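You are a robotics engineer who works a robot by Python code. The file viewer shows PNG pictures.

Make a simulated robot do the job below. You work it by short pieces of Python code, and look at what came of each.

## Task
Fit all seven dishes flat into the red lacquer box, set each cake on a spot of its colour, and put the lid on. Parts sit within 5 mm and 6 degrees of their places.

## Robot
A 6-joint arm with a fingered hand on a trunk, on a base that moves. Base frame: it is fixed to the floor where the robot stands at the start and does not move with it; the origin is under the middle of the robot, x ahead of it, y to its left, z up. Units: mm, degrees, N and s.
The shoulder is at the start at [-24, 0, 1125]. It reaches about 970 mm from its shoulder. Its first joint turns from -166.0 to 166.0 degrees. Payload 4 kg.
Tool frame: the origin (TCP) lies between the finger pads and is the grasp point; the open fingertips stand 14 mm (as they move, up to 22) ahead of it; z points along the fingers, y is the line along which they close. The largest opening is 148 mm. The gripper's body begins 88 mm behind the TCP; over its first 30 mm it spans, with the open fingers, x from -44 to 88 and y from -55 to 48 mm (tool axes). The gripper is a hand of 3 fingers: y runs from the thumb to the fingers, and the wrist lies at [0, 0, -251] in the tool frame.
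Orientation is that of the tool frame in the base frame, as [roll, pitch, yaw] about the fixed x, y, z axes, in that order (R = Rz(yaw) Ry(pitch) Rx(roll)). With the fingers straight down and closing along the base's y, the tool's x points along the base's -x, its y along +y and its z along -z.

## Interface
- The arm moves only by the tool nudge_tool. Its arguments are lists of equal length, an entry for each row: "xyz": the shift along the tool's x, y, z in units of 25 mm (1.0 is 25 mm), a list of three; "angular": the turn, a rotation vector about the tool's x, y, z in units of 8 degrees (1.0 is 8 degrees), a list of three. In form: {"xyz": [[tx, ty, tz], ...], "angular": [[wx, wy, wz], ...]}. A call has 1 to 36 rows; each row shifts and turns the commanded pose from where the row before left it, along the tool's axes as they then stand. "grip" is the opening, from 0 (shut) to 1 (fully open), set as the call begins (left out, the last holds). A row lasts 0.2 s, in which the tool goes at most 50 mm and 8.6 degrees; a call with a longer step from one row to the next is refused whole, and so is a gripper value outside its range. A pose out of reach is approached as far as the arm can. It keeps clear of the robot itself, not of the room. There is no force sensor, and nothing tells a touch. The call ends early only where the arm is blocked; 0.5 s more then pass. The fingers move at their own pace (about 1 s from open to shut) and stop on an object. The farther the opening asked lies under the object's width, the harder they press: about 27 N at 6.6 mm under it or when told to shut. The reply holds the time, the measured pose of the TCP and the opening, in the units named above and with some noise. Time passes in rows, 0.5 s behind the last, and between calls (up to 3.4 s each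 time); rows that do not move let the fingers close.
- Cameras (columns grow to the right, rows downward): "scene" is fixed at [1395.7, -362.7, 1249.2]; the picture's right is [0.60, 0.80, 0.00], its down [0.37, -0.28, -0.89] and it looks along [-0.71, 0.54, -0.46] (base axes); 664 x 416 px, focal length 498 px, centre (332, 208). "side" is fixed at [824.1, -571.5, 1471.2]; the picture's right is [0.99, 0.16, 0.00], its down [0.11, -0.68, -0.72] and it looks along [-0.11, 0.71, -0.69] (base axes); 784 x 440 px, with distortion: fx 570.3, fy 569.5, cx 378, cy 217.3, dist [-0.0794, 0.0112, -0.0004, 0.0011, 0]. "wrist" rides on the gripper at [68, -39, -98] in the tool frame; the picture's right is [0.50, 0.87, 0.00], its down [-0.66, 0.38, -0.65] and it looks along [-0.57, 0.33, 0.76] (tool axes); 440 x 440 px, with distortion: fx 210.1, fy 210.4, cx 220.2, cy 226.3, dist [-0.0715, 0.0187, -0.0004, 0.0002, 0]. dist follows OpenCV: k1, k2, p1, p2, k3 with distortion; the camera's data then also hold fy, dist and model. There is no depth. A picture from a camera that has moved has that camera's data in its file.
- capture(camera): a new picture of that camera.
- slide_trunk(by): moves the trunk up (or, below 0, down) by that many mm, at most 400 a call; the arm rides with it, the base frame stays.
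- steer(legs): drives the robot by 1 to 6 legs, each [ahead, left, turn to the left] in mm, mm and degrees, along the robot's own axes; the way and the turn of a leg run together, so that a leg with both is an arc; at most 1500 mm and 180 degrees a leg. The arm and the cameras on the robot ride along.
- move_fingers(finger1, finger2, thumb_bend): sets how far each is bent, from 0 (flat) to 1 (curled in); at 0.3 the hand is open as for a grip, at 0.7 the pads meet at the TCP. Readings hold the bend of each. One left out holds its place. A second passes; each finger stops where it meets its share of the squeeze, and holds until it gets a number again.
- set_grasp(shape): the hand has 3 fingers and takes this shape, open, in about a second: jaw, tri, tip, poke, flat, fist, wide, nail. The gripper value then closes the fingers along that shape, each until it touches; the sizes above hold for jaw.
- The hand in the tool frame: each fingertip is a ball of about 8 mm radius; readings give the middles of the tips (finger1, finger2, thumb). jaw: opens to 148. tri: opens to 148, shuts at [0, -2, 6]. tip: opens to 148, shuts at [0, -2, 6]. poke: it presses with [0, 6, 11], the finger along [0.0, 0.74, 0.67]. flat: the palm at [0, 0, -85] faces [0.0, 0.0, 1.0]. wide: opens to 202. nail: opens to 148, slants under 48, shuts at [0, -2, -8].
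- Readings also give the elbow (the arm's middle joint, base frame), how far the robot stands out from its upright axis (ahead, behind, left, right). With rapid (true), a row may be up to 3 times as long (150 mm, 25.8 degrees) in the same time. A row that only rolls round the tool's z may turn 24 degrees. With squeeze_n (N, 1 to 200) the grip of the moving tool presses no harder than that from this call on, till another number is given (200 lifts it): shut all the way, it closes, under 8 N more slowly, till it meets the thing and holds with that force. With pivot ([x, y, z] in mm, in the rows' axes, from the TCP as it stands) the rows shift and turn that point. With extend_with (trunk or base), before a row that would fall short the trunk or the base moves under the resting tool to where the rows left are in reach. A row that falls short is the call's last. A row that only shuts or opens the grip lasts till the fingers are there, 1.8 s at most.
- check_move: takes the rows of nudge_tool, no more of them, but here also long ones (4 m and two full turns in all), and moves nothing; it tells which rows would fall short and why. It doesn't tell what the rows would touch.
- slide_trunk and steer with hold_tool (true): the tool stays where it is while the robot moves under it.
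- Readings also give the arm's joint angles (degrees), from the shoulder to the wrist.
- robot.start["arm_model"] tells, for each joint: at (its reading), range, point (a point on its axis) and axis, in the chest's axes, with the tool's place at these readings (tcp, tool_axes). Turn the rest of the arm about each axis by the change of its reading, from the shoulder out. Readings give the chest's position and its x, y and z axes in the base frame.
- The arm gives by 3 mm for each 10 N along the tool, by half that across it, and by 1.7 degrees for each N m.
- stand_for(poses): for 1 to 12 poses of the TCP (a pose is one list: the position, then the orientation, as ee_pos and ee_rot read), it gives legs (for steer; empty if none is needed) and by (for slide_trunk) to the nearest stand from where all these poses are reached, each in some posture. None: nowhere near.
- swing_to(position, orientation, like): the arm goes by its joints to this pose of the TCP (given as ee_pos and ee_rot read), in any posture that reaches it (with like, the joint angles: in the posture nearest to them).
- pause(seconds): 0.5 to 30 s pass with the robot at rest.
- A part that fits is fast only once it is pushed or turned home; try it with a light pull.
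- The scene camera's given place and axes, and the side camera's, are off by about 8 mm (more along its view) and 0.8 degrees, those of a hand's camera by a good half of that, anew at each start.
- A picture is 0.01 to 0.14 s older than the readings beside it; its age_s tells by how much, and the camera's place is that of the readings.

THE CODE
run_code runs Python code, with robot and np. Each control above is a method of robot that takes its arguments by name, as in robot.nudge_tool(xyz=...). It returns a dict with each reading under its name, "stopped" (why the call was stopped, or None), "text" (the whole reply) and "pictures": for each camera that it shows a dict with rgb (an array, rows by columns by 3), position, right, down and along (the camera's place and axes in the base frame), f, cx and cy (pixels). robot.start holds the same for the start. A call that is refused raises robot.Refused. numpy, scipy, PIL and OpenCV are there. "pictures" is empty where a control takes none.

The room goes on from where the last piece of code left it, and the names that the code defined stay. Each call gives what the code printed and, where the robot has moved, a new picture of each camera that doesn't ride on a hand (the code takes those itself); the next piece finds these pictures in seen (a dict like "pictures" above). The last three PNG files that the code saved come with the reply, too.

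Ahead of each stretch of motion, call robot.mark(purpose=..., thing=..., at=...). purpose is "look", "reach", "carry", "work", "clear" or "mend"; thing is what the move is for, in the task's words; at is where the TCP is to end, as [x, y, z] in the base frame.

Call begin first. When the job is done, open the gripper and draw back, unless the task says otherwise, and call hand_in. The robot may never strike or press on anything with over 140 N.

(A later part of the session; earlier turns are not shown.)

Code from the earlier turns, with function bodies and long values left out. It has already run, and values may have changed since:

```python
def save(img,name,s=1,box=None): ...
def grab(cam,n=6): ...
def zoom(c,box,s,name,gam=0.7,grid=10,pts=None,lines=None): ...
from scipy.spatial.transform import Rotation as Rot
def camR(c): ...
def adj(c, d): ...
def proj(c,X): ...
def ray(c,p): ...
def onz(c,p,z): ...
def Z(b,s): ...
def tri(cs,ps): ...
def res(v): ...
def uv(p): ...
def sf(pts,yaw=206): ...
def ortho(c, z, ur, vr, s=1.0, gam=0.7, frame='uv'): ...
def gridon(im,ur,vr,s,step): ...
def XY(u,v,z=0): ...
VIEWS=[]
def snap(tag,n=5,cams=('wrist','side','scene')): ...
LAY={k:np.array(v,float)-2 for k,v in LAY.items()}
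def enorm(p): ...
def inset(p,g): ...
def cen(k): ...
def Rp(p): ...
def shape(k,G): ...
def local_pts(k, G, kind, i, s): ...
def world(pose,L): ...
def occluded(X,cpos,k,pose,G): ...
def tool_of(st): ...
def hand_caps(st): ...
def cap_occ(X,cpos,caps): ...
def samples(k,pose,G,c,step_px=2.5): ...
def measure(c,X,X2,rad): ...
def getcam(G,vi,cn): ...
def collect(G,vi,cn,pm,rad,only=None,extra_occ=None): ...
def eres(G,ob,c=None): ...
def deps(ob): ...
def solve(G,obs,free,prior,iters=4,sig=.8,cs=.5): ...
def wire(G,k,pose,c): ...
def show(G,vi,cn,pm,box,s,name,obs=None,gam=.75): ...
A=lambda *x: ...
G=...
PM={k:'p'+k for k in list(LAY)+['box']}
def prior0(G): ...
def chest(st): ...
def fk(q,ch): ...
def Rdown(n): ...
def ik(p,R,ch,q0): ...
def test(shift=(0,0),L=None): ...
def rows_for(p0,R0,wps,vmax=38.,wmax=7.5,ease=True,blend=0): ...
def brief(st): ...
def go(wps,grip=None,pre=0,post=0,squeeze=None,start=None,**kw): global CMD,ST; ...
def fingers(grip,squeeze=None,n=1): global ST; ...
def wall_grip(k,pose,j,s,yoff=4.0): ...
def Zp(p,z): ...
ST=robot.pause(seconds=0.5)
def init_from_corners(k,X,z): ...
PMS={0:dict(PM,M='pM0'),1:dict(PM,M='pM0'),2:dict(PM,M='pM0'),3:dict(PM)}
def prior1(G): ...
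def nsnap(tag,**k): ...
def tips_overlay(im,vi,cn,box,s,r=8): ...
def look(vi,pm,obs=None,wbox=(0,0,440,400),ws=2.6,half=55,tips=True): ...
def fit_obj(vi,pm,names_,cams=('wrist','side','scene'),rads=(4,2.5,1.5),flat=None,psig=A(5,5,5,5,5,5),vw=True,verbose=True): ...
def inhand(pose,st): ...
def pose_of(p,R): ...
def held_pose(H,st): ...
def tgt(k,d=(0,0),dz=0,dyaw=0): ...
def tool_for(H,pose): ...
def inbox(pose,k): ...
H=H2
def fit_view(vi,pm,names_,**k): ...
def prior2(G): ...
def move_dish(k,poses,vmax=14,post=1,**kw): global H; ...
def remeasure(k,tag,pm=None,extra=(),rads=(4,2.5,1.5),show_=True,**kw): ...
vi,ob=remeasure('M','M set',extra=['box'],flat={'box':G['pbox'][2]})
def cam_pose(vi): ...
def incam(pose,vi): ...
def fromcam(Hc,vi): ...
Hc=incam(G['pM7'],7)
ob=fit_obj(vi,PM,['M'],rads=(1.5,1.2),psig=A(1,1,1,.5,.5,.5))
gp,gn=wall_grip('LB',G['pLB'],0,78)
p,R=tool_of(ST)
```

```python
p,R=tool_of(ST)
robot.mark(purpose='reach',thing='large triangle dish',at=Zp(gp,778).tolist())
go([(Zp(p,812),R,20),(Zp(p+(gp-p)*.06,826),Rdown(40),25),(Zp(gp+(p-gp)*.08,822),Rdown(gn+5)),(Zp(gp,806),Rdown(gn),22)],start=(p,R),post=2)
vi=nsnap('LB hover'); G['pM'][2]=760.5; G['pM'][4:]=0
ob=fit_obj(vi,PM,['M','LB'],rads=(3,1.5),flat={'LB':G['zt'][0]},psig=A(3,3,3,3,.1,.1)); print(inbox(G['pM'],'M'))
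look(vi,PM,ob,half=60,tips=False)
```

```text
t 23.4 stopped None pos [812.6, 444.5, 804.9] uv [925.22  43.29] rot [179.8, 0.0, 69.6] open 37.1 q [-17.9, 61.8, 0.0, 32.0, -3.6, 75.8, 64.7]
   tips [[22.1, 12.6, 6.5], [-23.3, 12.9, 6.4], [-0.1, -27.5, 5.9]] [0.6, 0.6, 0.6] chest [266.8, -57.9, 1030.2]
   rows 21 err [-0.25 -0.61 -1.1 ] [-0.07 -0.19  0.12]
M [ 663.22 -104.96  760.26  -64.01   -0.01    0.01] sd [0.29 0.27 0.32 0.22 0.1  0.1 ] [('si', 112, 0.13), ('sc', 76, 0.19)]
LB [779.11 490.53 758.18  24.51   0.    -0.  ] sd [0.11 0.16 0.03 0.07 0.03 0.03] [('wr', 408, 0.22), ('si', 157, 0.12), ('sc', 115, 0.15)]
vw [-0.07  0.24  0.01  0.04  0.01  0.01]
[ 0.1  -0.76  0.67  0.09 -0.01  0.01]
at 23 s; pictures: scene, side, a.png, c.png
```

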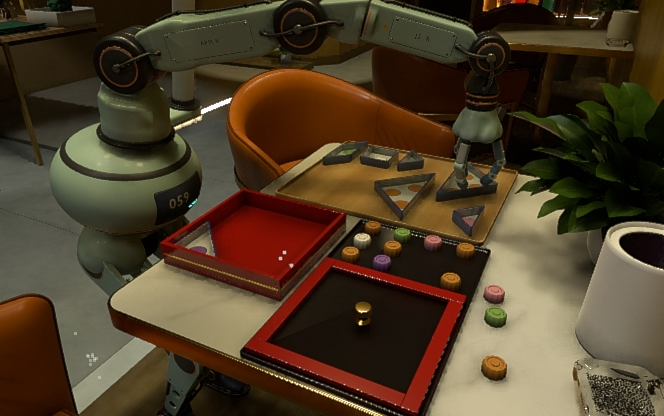

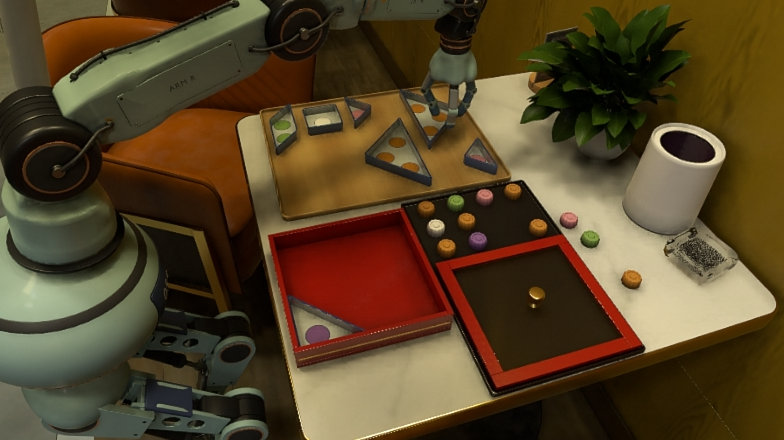

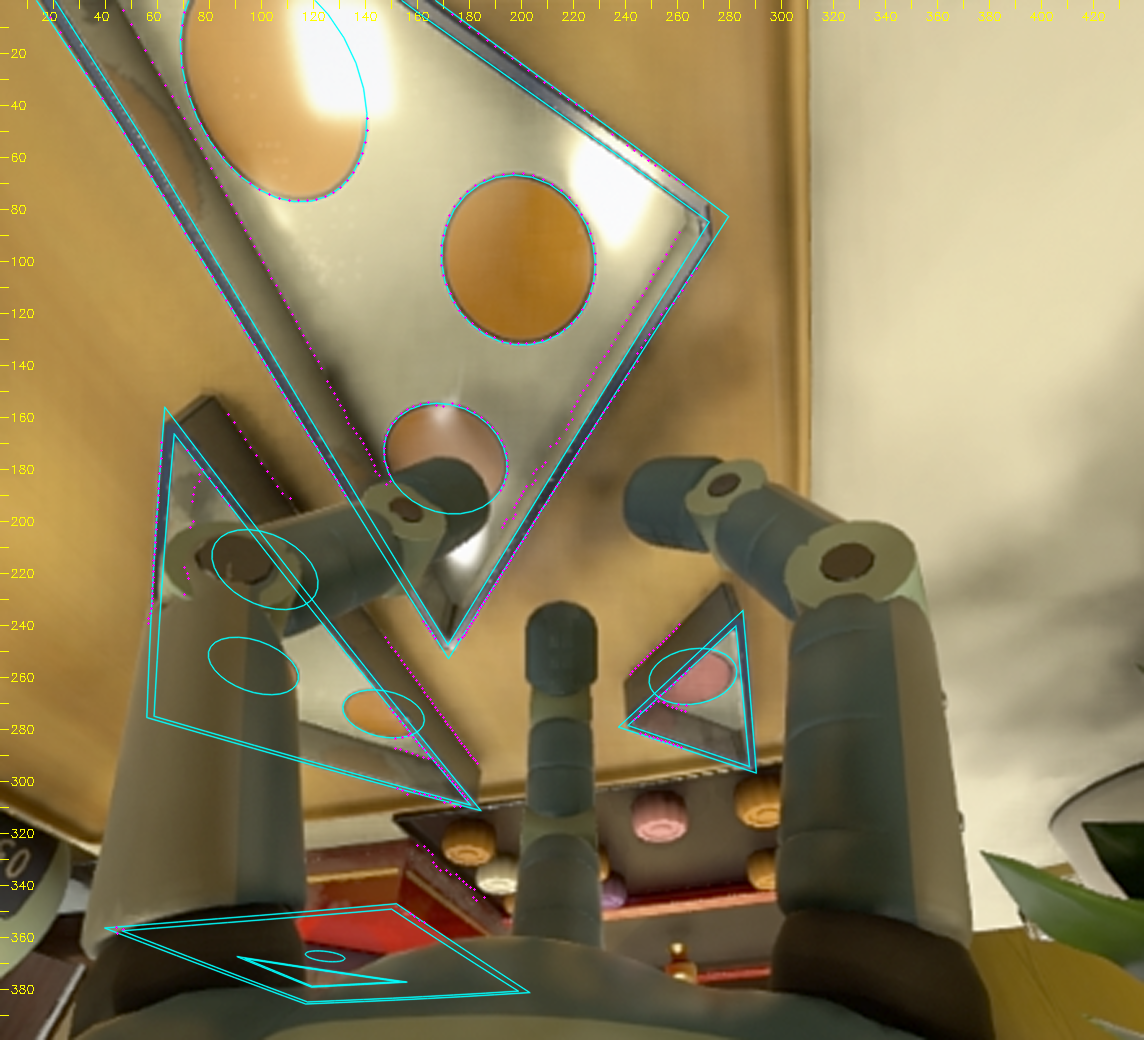

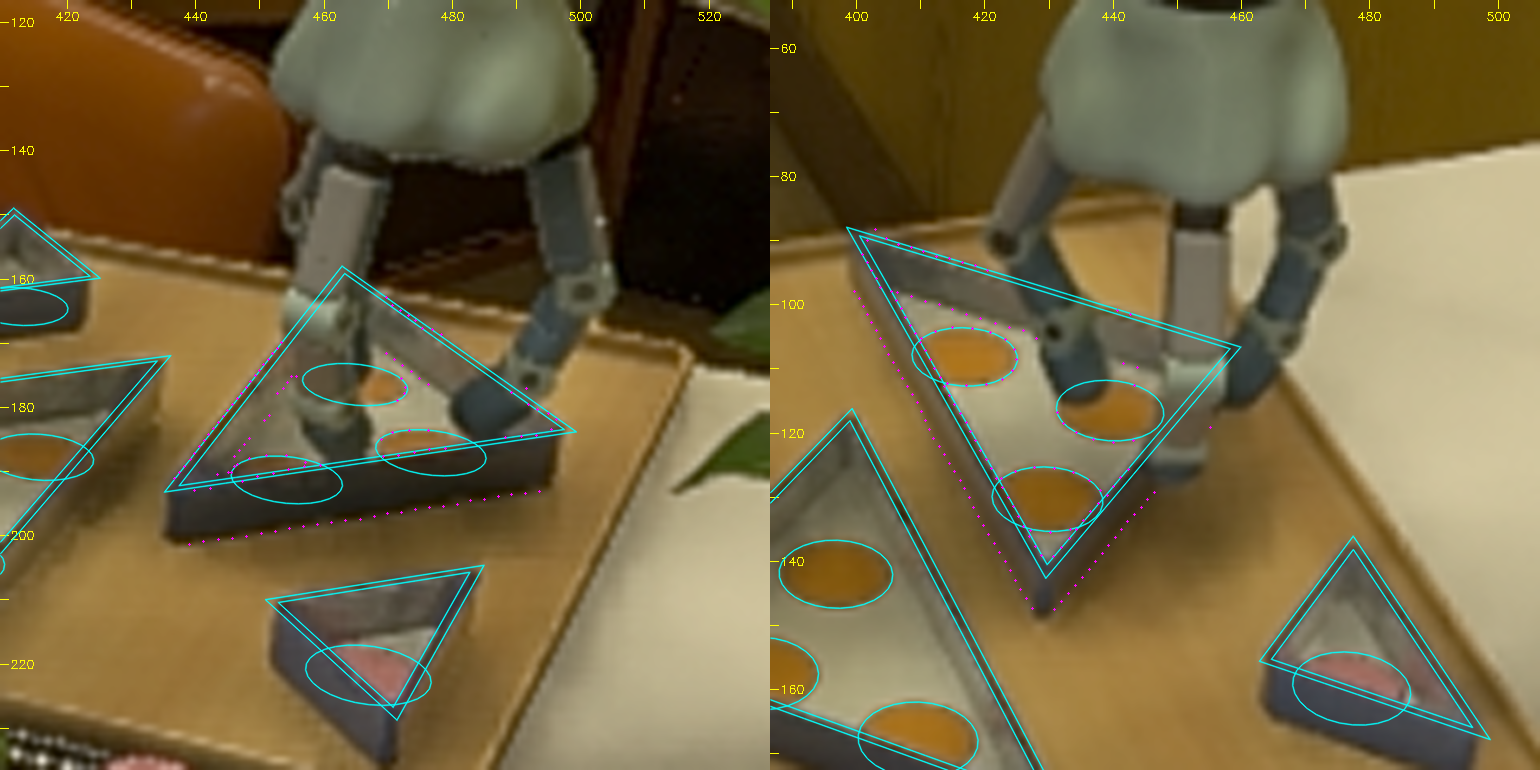

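```python
G['bf'][0]=7.9
PMS[vi]=dict(PM,M='pMb',LB='pLB0'); G['pMb']=G['pM'].copy(); G['pLB0']=G['pLB'].copy()
def pick(k,gp,gn,z=778.3,lift=48,thing='dish',at=None,via=None):
    global H
    go([(Zp(gp,z),Rdown(gn))],vmax=12,start=tool_of(ST))
    fingers(0.0)
    H=inhand(G['p'+k],ST)
    robot.mark(purpose='carry',thing=thing,at=at)
    p,R=tool_of(ST)
    go([(p+[0,0,lift],R)],vmax=16,start=(p,R),post=1)
gp,gn=wall_grip('LB',G['pLB'],0,82,yoff=3.2)
pick('LB',gp,gn,thing='large triangle dish',at=XY(580,-258,780).tolist())
vi,ob=remeasure('LB','LB lifted',rads=(6,4,2.5,1.5))
```

```text
t 24.6 stopped None pos [813.2, 448.9, 779.9] uv [927.68  46.99] rot [179.8, -0.1, 69.7] open 37.1 q [-18.1, 65.4, 0.0, 28.8, -3.6, 75.4, 64.9]
   tips [[22.1, 12.6, 6.5], [-23.3, 12.9, 6.4], [-0.1, -27.5, 5.9]] [0.6, 0.6, 0.6] chest [266.8, -57.9, 1030.2]
   rows 4 err [-0.43 -0.44  1.6 ] [ 0.02 -0.22  0.19]
t 26.3 stopped None pos [813.5, 448.7, 779.8] uv [927.87  46.67] rot [179.8, -0.1, 69.7] open 5.1 q [-18.0, 65.4, 0.0, 28.9, -3.6, 75.3, 64.8]
   tips [[7.1, 4.8, 6.9], [-7.5, 4.1, 5.4], [0.4, -13.0, 5.8]] [0.69, 0.69, 0.67] chest [266.9, -57.8, 1030.2]
t 27.8 stopped None pos [813.9, 450.4, 827.0] uv [928.97  48.03] rot [179.9, -0.1, 69.6] open 5.6 q [-18.3, 63.0, 0.0, 25.8, -3.3, 80.8, 64.7]
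   tips [[4.5, 3.3, 4.8], [-4.9, 2.9, 3.8], [-0.3, -10.5, 5.3]] [0.71, 0.71, 0.67] chest [266.9, -57.7, 1030.2]
   rows 5 err [ 0.4  1.7 -0.8] [ 0.03  0.09 -0.1 ]
LB [778.54 491.02 805.38  24.79  -1.51  -2.08] sd [0.13 0.19 0.17 0.08 0.11 0.17] [('wr', 388, 0.14), ('si', 153, 0.11), ('sc', 103, 0.16)]
vw [-0.4   0.17  0.13  0.01  0.   -0.04]
inhand [ 25.71 -47.34  21.58] inbox [-342.9   285.28   45.16   88.89   -1.51   -2.08]
at 28 s; pictures: scene, side, a.png, c.png
```

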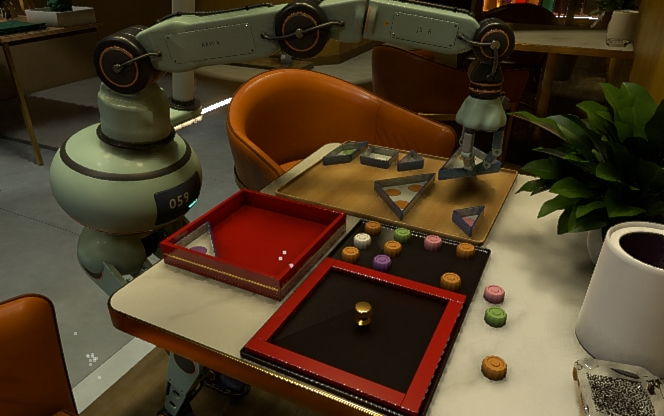

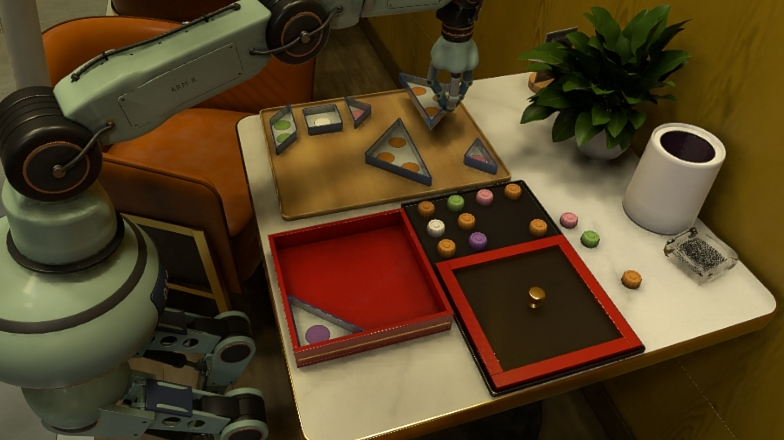

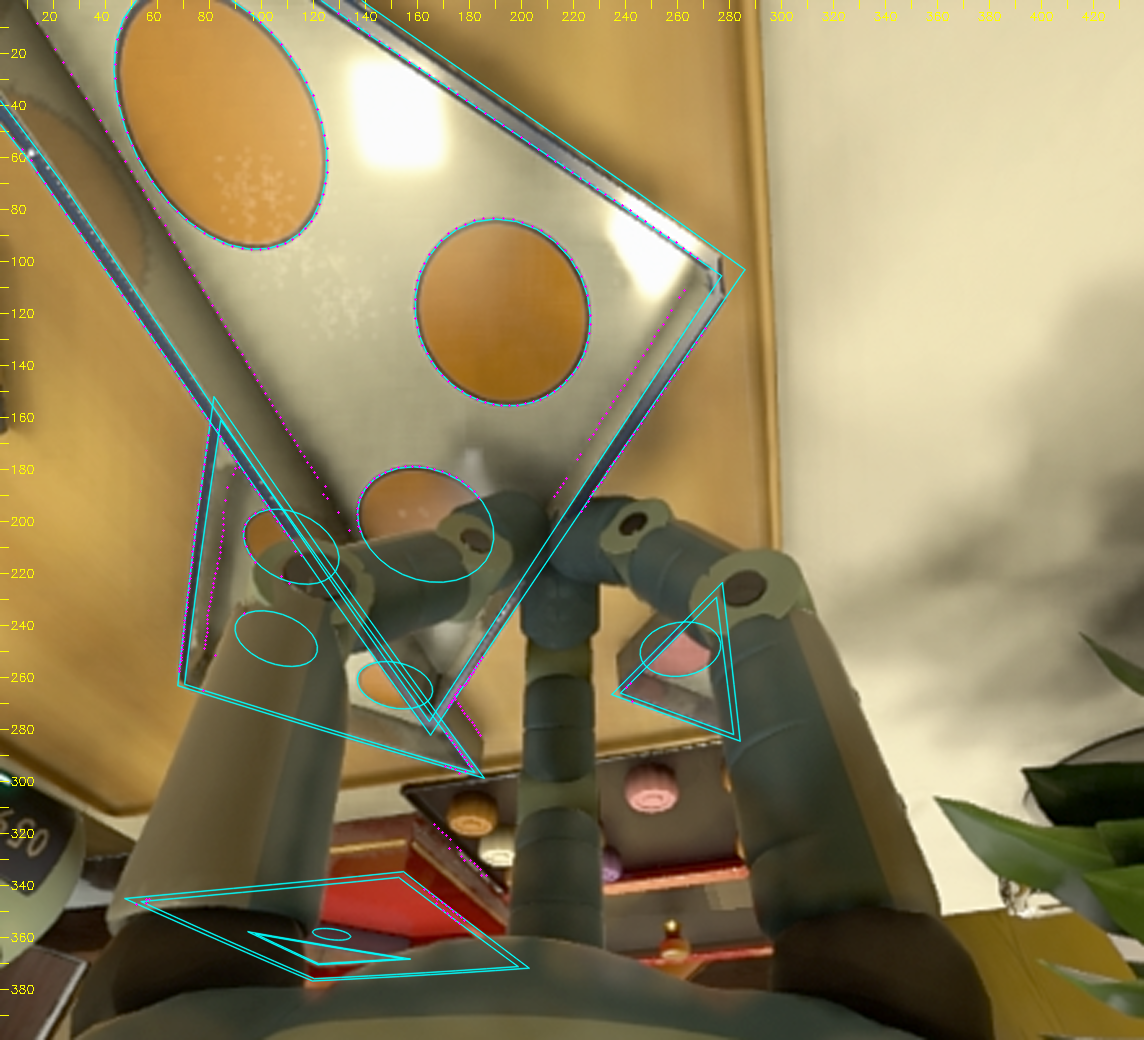

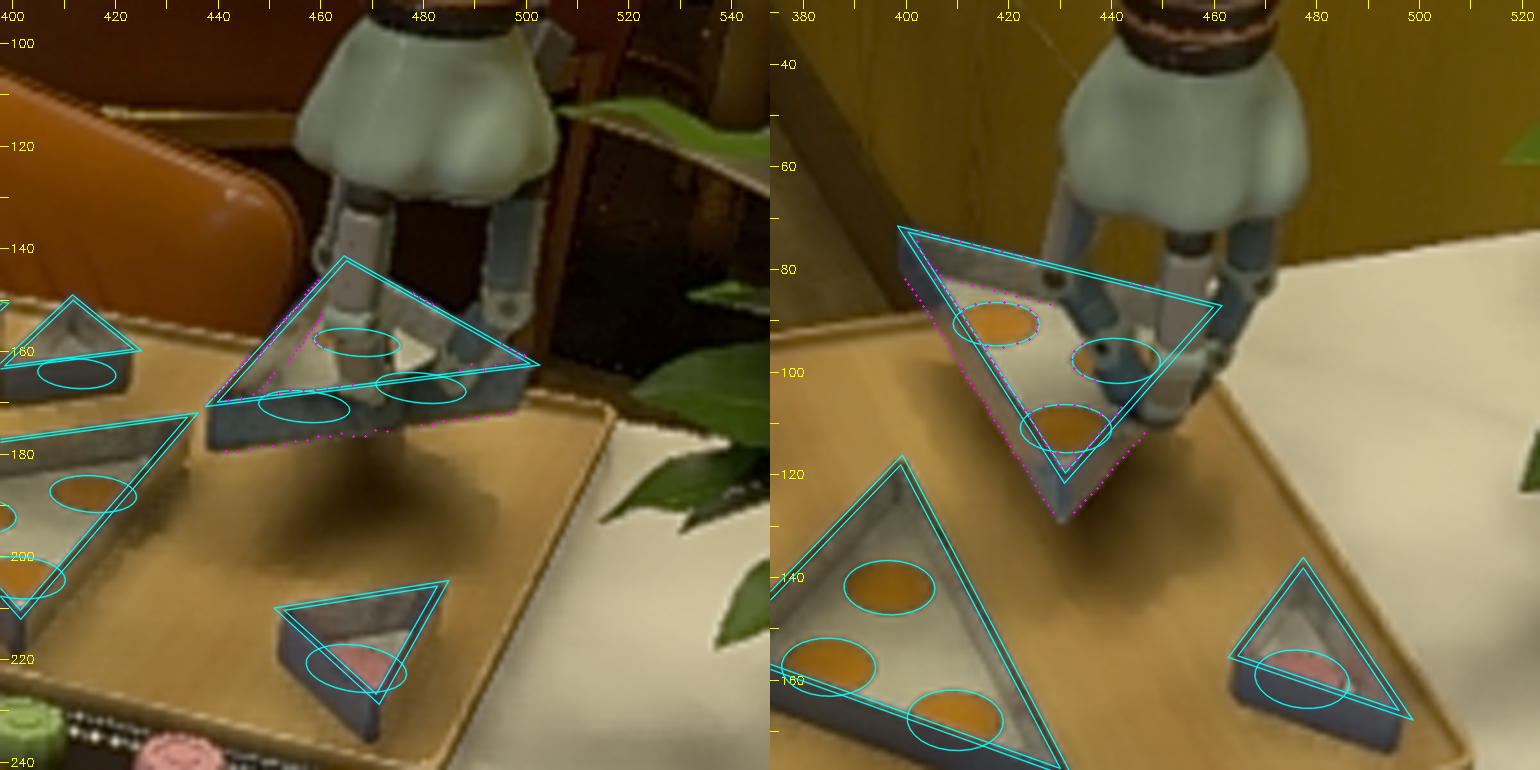

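```python
H=inhand(G['pLB'],ST); Hc=incam(G['pLB'],vi)
T=tgt('LB',(4,0.5),dz=42); cur=G['pLB']
mid=A(*(cur[:2]*.85+T[:2]*.15),812,cur[3]*.85+T[3]*.15,0,0); mid2=A(*(cur[:2]*.1+T[:2]*.9),810,cur[3]*.1+T[3]*.9,0,0)
move_dish('LB',[mid,mid2,T],vmax=32,wmax=6,post=2)
def remeasure(k,tag,pm=None,extra=(),rads=(3,2,1.5),psig=A(2,2,2,1.5,1.5,1.5),show_=True,half=75,**kw):
    global Hc
    pm=pm or PM; vi=nsnap(tag); G['p'+k]=fromcam(Hc,vi)
    fit_obj(vi,pm,[],cams=('wrist',),rads=(3,1.5),verbose=False) if False else None
    ob=fit_obj(vi,pm,[k]+list(extra),rads=rads,psig=psig,**kw); Hn=incam(G['p'+k],vi)
    print('slip',Hn[0]-Hc[0],np.degrees(Rot.from_matrix(Hn[1]@Hc[1].T).as_rotvec()),'inbox',inbox(G['p'+k],k)); Hc=Hn
    for e in extra:
        if e in LAY: print(e,'inbox',inbox(G['p'+e],e))
    if show_: look(vi,pm,ob,wbox=(0,0,440,400),ws=2.6,half=half,tips=False)
    return vi,ob
vi,ob=remeasure('LB','LB over box',rads=(5,3,2,1.5),half=85)
```

```text
t 31.7 stopped None pos [630.8, 17.6, 822.5] uv [ 574.67 -260.71] rot [-178.1, -0.5, -19.6] open 5.5 q [17.4, 7.9, 0.0, 136.1, 11.1, 24.8, 108.2]
   tips [[4.5, 3.3, 4.8], [-4.9, 2.9, 3.8], [-0.3, -9.9, 4.1]] [0.71, 0.71, 0.67] chest [266.9, -57.7, 1030.2]
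   rows 19 err [-2.68 -0.07  1.04] [-0.35  0.43 -0.3 ]
LB [671.58  53.74 800.68 -64.6    0.01   2.3 ] sd [0.13 0.12 0.13 0.07 0.15 0.1 ] [('wr', 443, 0.21), ('si', 195, 0.25), ('sc', 169, 0.16)]
vw [-1.27  0.17  1.83 -0.15 -0.24 -0.11]
slip [-0.15 -0.4   1.81] [-1.47 -0.47 -0.3 ] inbox [ 3.72 -1.97 40.47 -0.5   0.01  2.3 ]
at 32 s; pictures: scene, side, a.png, c.png
```

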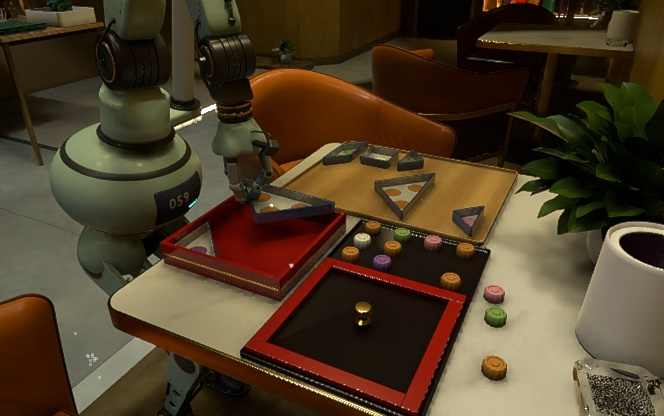

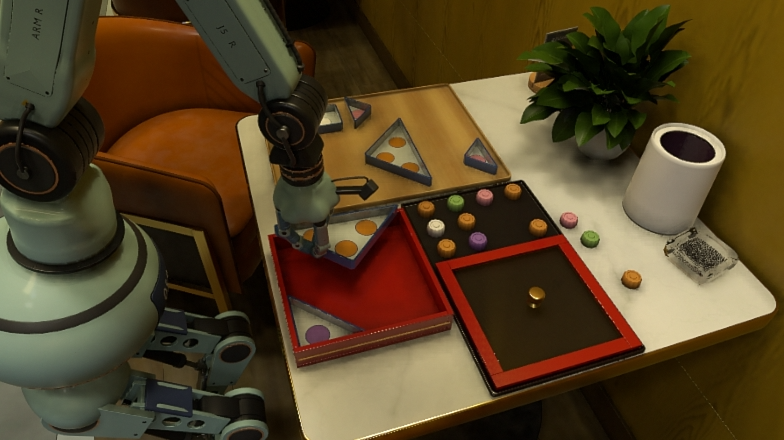

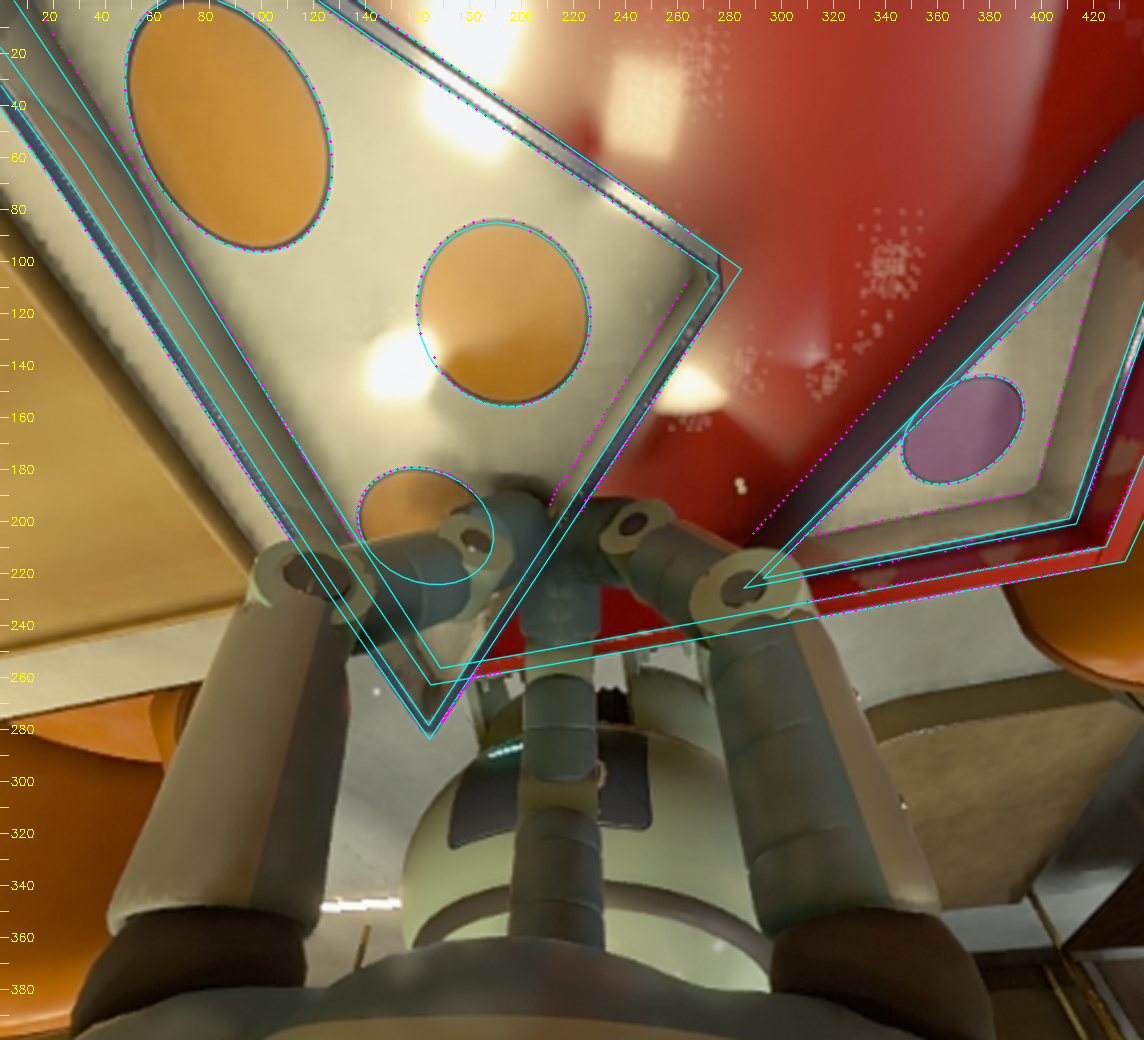

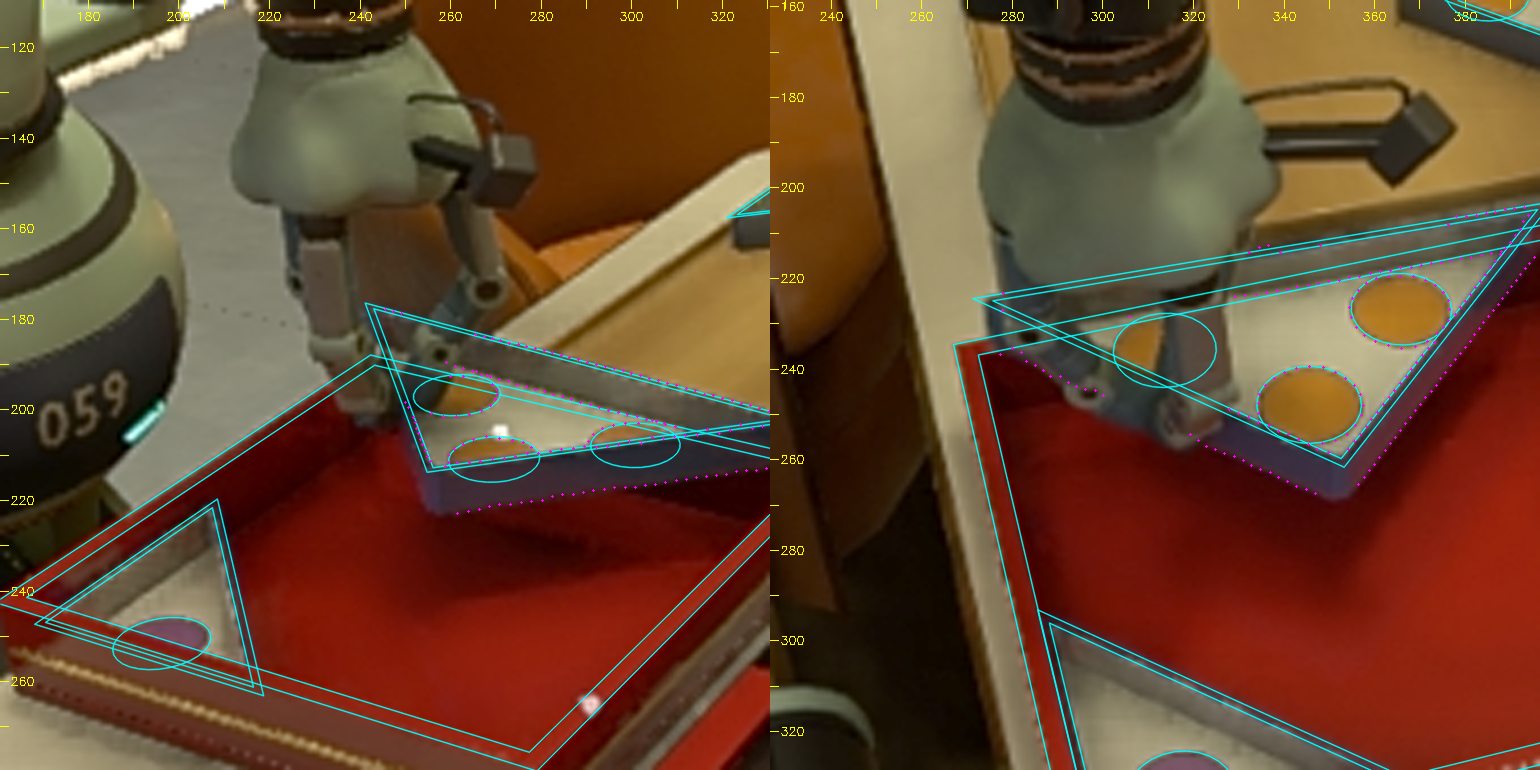

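```python
def fit_obj(vi,pm,names_,cams=('wrist','side','scene'),rads=(4,2.5,1.5),flat=None,psig=A(5,5,5,5,5,5),vw=True,verbose=True,vsig=A(.8,.8,.8,.15,.15,.15)):
    init={pm[k]:G[pm[k]].copy() for k in names_}
    def pr(G):
        r=[G['vw%d'%vi]/vsig]
        for k in names_:
            p=G[pm[k]]; r.append((p-init[pm[k]])/psig)
            if flat and k in flat: r.append(A(p[2]-flat[k],p[4],p[5])/.03)
        return np.concatenate(r)
    fr=[pm[k] for k in names_]+(['vw%d'%vi] if vw else [])
    for rad in rads:
        ob=sum([collect(G,vi,cn,pm,rad if cn=='wrist' else max(1.2,rad/2.2)) for cn in cams],[])
        ob=[o for o in ob if o['k'] in names_ or o['cn']=='wrist']
        sd=solve(G,ob,fr,pr,3,cs=max(.5,rad/4))
    if verbose:
        for k in names_: print(k,G[pm[k]],'sd',sd[pm[k]],[(o['cn'][:2],len(o['m']),round(float(np.median(np.abs(eres(G,o)))),2)) for o in ob if o['k']==k])
        print('vw',G['vw%d'%vi],[(o['k'],len(o['m']),round(float(np.median(np.abs(eres(G,o)))),2)) for o in ob if o['cn']=='wrist'])
    return ob
keep=G['pLB'].copy()
fit_obj(vi,PM,['LB','box'],cams=('side','scene'),rads=(3,2),vw=False,flat={'box':G['pbox'][2]}); print(inbox(G['pLB'],'LB'))
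G['pLB']=keep.copy()
ob=fit_obj(vi,PM,['LB'],rads=(3,2,1.5),vsig=A(2,2,2,.5,.5,.5)); print(inbox(G['pLB'],'LB'))
c1=robot.capture(camera='wrist')['pictures']['wrist']; print(c1['position'],VIEWS[vi]['wrist']['position'])
print(np.abs(c1['rgb'].astype(float)-VIEWS[vi]['wrist']['f32']).mean())
look(vi,PM,ob,wbox=(0,0,440,400),ws=2.6,half=85,tips=False)
```

```text
LB [671.35  53.02 800.83 -64.24  -0.27   2.47] sd [0.21 0.31 0.28 0.24 0.22 0.24] [('si', 197, 0.14), ('sc', 182, 0.17)]
box [700.02  -0.39 752.32 -64.08  -0.    -0.01] sd [0.09 0.11 0.03 0.06 0.03 0.03] [('si', 391, 0.1), ('sc', 431, 0.11)]
vw [-1.27  0.17  1.83 -0.15 -0.24 -0.11] []
[ 4.09 -2.43 40.61 -0.16 -0.27  2.47]
LB [671.16  53.89 800.28 -64.47  -0.14   2.42] sd [0.16 0.15 0.17 0.08 0.16 0.11] [('wr', 438, 0.21), ('si', 194, 0.15), ('sc', 181, 0.23)]
vw [-1.86 -0.12  2.17 -0.3  -0.04 -0.14] [('LB', 438, 0.21), ('M', 226, 0.3), ('box', 106, 0.28)]
[ 3.22 -2.23 40.06 -0.39 -0.14  2.42]
[708.7  27.7 923.8] [708.7  27.7 923.8]
1.6215836940737847
at 32 s; pictures: a.png, c.png
```

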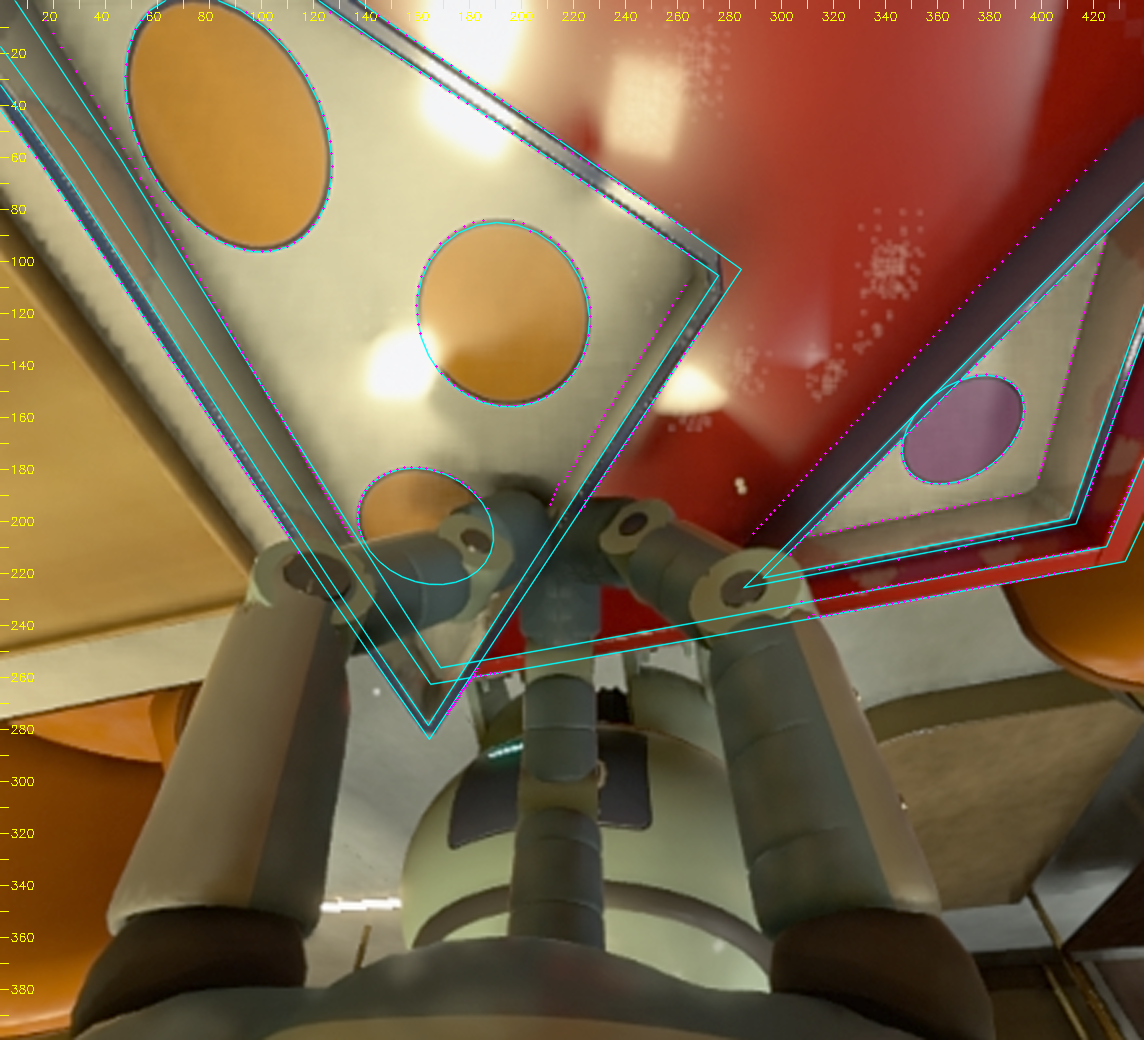

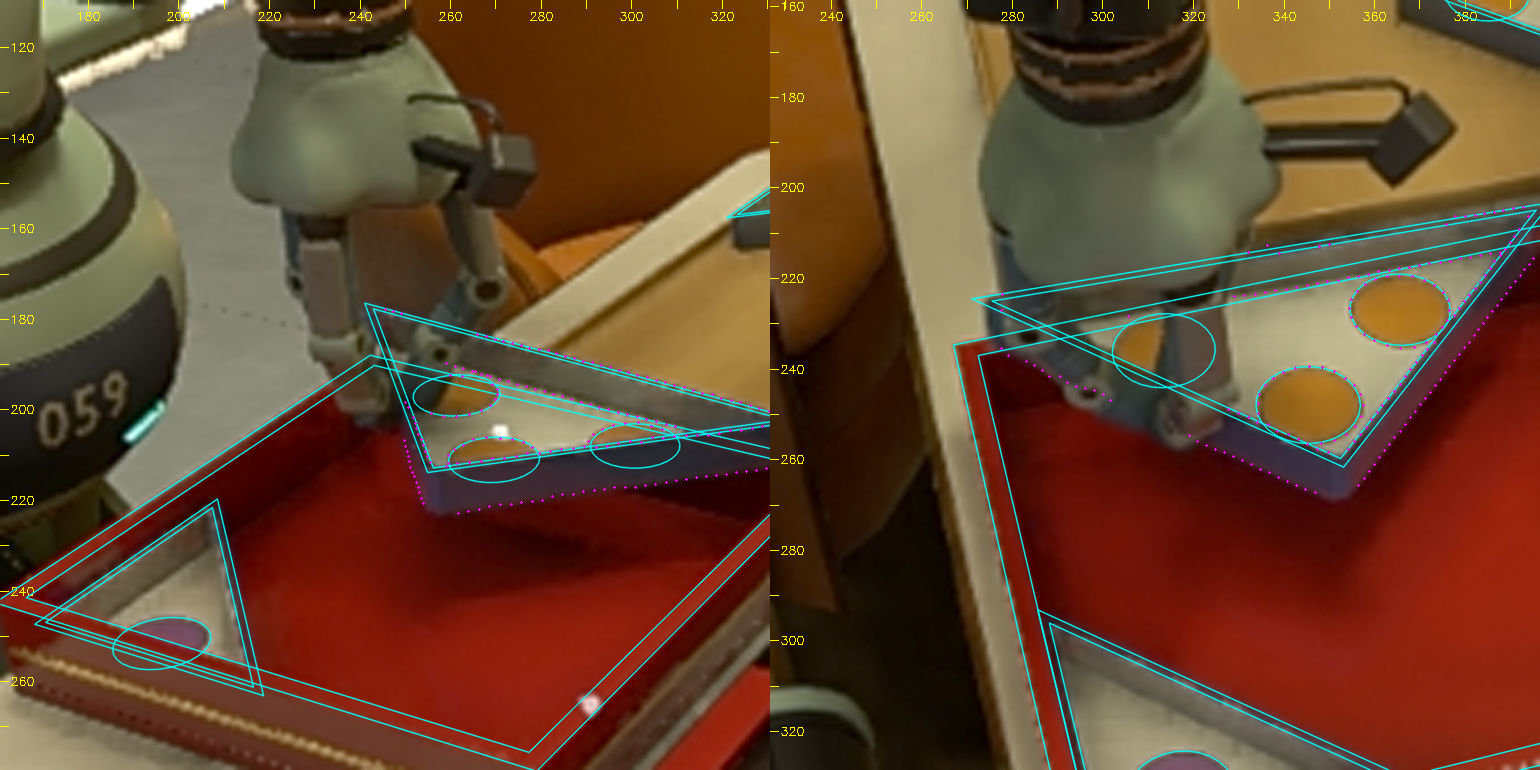

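```python
G['pLB']=A(671.25,53.5,800.5,-64.37,-.2,2.43)
T=tgt('LB',(3.5,0.3),dz=36); T[5]=-.5
move_dish('LB',[T],vmax=3,wmax=1.2,post=1)
vi,ob=remeasure('LB','LB rim',rads=(4,2.5,1.5),half=85,show_=False)
```

```text
t 32.8 stopped None pos [632.5, 18.9, 815.3] uv [ 576.77 -260.28] rot [-176.7, -3.3, -19.1] open 5.5 q [17.1, 8.0, 0.0, 138.2, 13.5, 19.5, 105.5]
   tips [[4.5, 3.3, 4.8], [-4.9, 2.9, 3.8], [-0.3, -9.9, 4.1]] [0.71, 0.71, 0.67] chest [266.9, -57.9, 1030.2]
   rows 5 err [ 0.28  0.33 -0.7 ] [ 0.18 -0.18  0.26]
LB [674.2   55.79 795.69 -63.45   0.08  -0.37] sd [0.14 0.14 0.15 0.07 0.15 0.11] [('wr', 444, 0.18), ('si', 197, 0.21), ('sc', 179, 0.26)]
vw [-0.76  1.03  1.17 -0.19  0.02 -0.01] [('LB', 444, 0.18), ('M', 232, 0.32), ('box', 115, 0.33)]
slip [-0.18  0.07 -0.14] [-0.5   0.33 -0.38] inbox [ 2.85  1.34 35.48  0.63  0.08 -0.37]
at 33 s; pictures: scene, side
```

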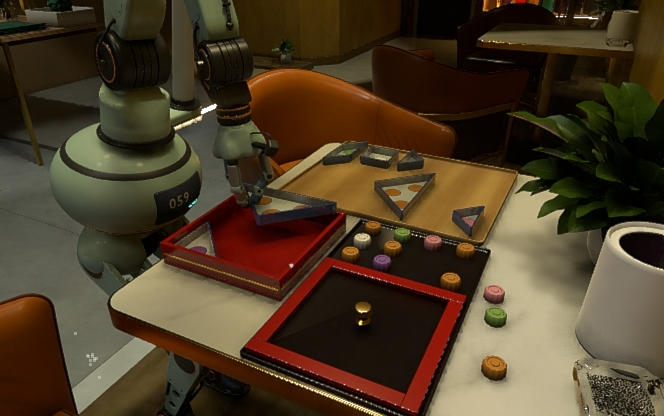

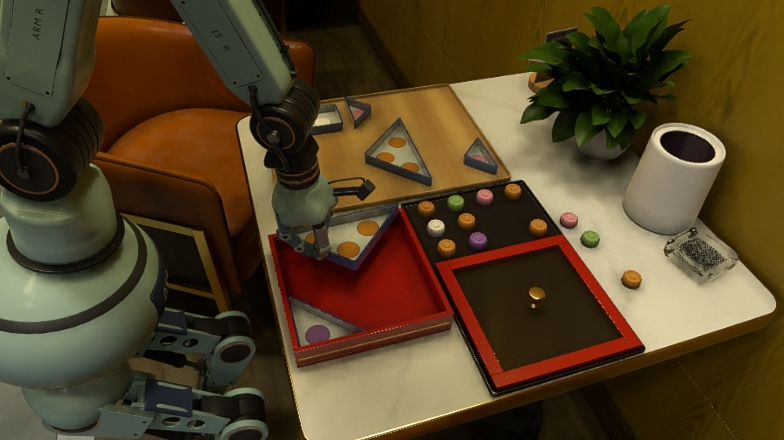

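```python
move_dish('LB',[tgt('LB',(3,1.0),dz=26,dyaw=.2),tgt('LB',(2,1.2),dz=3.5,dyaw=.1)],vmax=11,post=1)
vi,ob=remeasure('LB','LB low',rads=(3,2,1.5),half=85)
```

```text
t 34.2 stopped None pos [633.1, 18.0, 783.8] uv [ 576.92 -261.35] rot [-177.0, -3.2, -19.5] open 5.5 q [16.5, 13.4, 0.0, 138.7, 17.8, 13.8, 101.9]
   tips [[4.5, 3.3, 4.8], [-4.9, 2.9, 3.8], [-0.3, -9.9, 4.1]] [0.71, 0.71, 0.67] chest [266.9, -57.9, 1030.2]
   rows 5 err [ 1.31 -2.02  0.15] [-0.17 -0.17  0.11]
LB [672.97  55.4  762.96 -63.84  -0.72  -0.26] sd [0.16 0.1  0.15 0.08 0.16 0.11] [('wr', 439, 0.26), ('si', 185, 0.18), ('sc', 167, 0.31)]
vw [-0.61 -0.39  1.4  -0.32 -0.01  0.06] [('LB', 439, 0.26), ('M', 168, 0.3), ('box', 221, 0.38)]
slip [-0.07  0.09 -0.04] [0.   0.53 0.31] inbox [ 2.66  0.06  2.75  0.24 -0.72 -0.26]
at 34 s; pictures: scene, side, a.png, c.png
```

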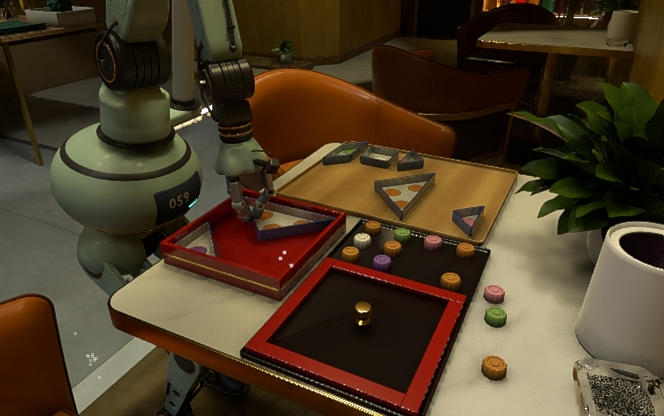

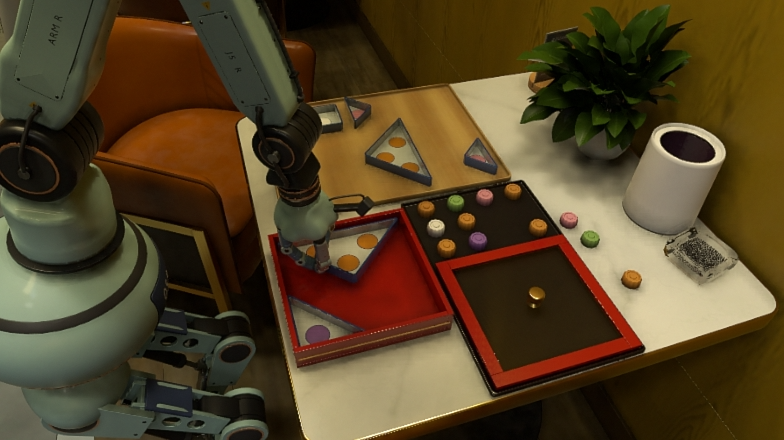

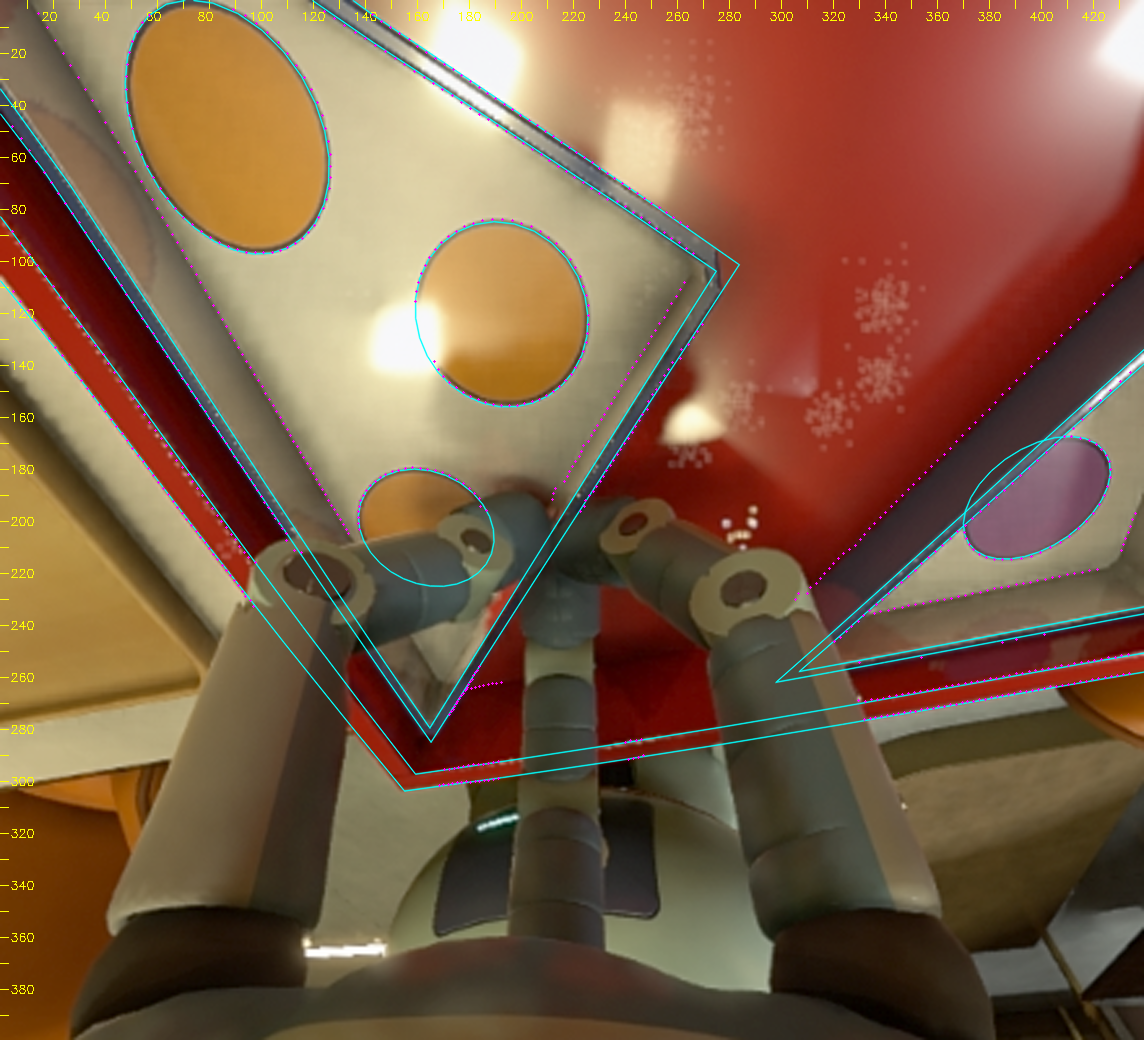

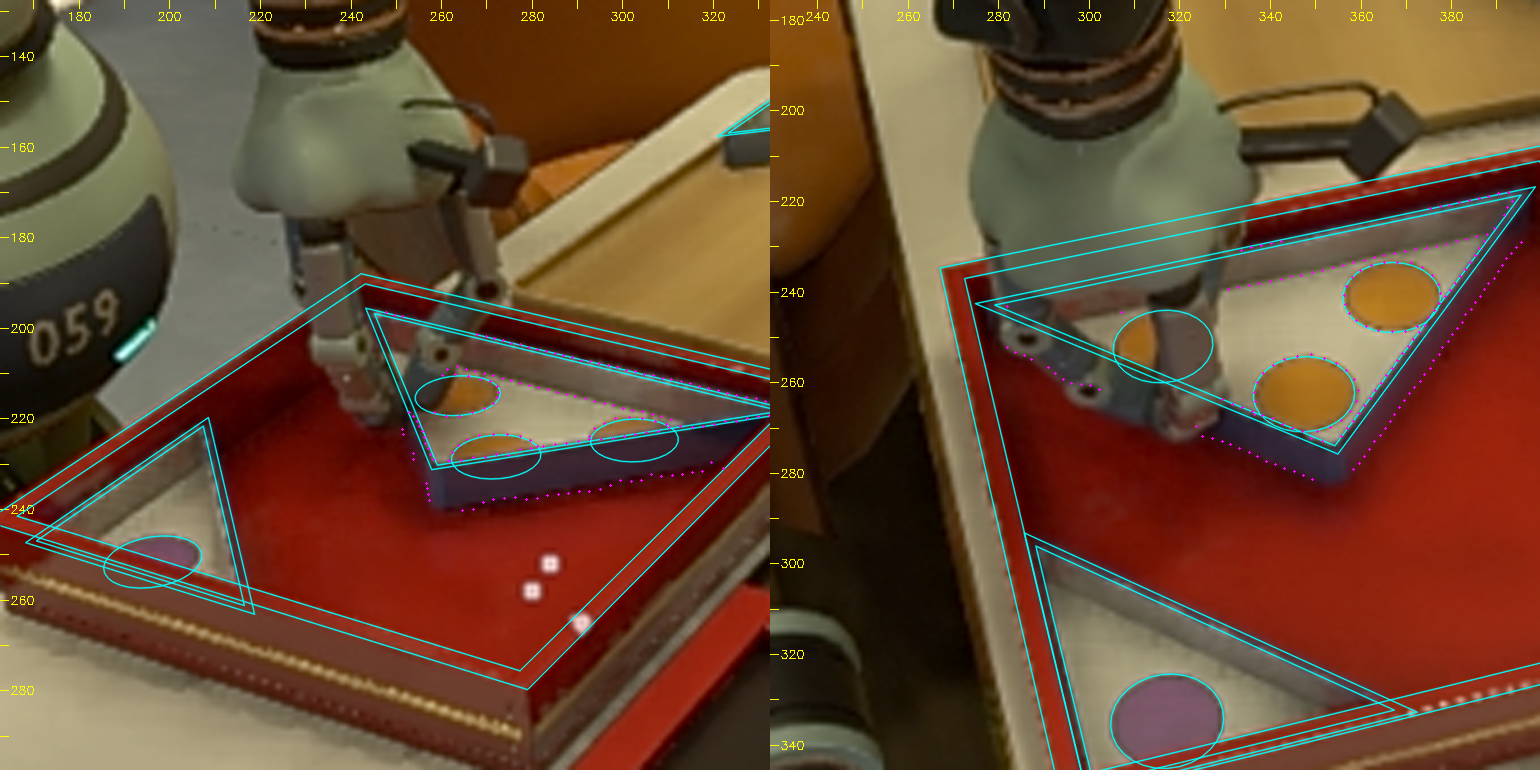

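```python
def nudge_dish(k,steps,vmax=3,post=1,keep_tilt=True,yaw=0):
    "steps: list of (dx,dy,dz) in the box's layout frame"
    cur=G['p'+k]; L=[]
    for s in steps:
        T=tgt(k,s[:2],dz=s[2],dyaw=yaw)
        if keep_tilt: T[4:]=cur[4:]
        L.append(T)
    return move_dish(k,L,vmax=vmax,post=post)
nudge_dish('LB',[(-1.4,1.3,1.5),(-1.4,1.3,0.2)])
vi,ob=remeasure('LB','LB set',rads=(2,1.5),psig=A(1.5,1.5,1.5,.7,.7,.7),extra=['box'],flat={'box':G['pbox'][2]},half=85)
```

```text
t 35.4 stopped None pos [632.1, 23.0, 782.4] uv [ 578.21 -256.42] rot [-177.0, -2.7, -20.0] open 5.5 q [15.8, 13.8, 0.0, 138.4, 17.6, 14.1, 103.4]
   tips [[4.5, 3.3, 4.8], [-4.9, 2.9, 3.8], [-0.3, -9.9, 4.1]] [0.71, 0.71, 0.68] chest [266.9, -57.9, 1030.2]
   rows 4 err [-0.18  0.64  1.15] [ 0.17  0.47 -0.26]
LB [672.33  60.17 760.81 -64.1   -0.15   0.44] sd [0.16 0.11 0.15 0.09 0.16 0.11] [('wr', 399, 0.23), ('si', 183, 0.21), ('sc', 169, 0.22)]
box [700.1   -0.13 752.29 -64.06   0.05  -0.03] sd [0.08 0.08 0.03 0.05 0.02 0.03] [('wr', 219, 0.3), ('si', 406, 0.11), ('sc', 471, 0.13)]
vw [-0.55  0.43  1.49 -0.14 -0.09  0.  ] [('LB', 399, 0.23), ('M', 188, 0.19), ('box', 219, 0.3)]
slip [-0.06  0.08  0.09] [-0.2  -0.16 -0.38] inbox [-1.71  1.4   0.62 -0.04 -0.15  0.44]
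at 35 s; pictures: scene, side, a.png, c.png
```

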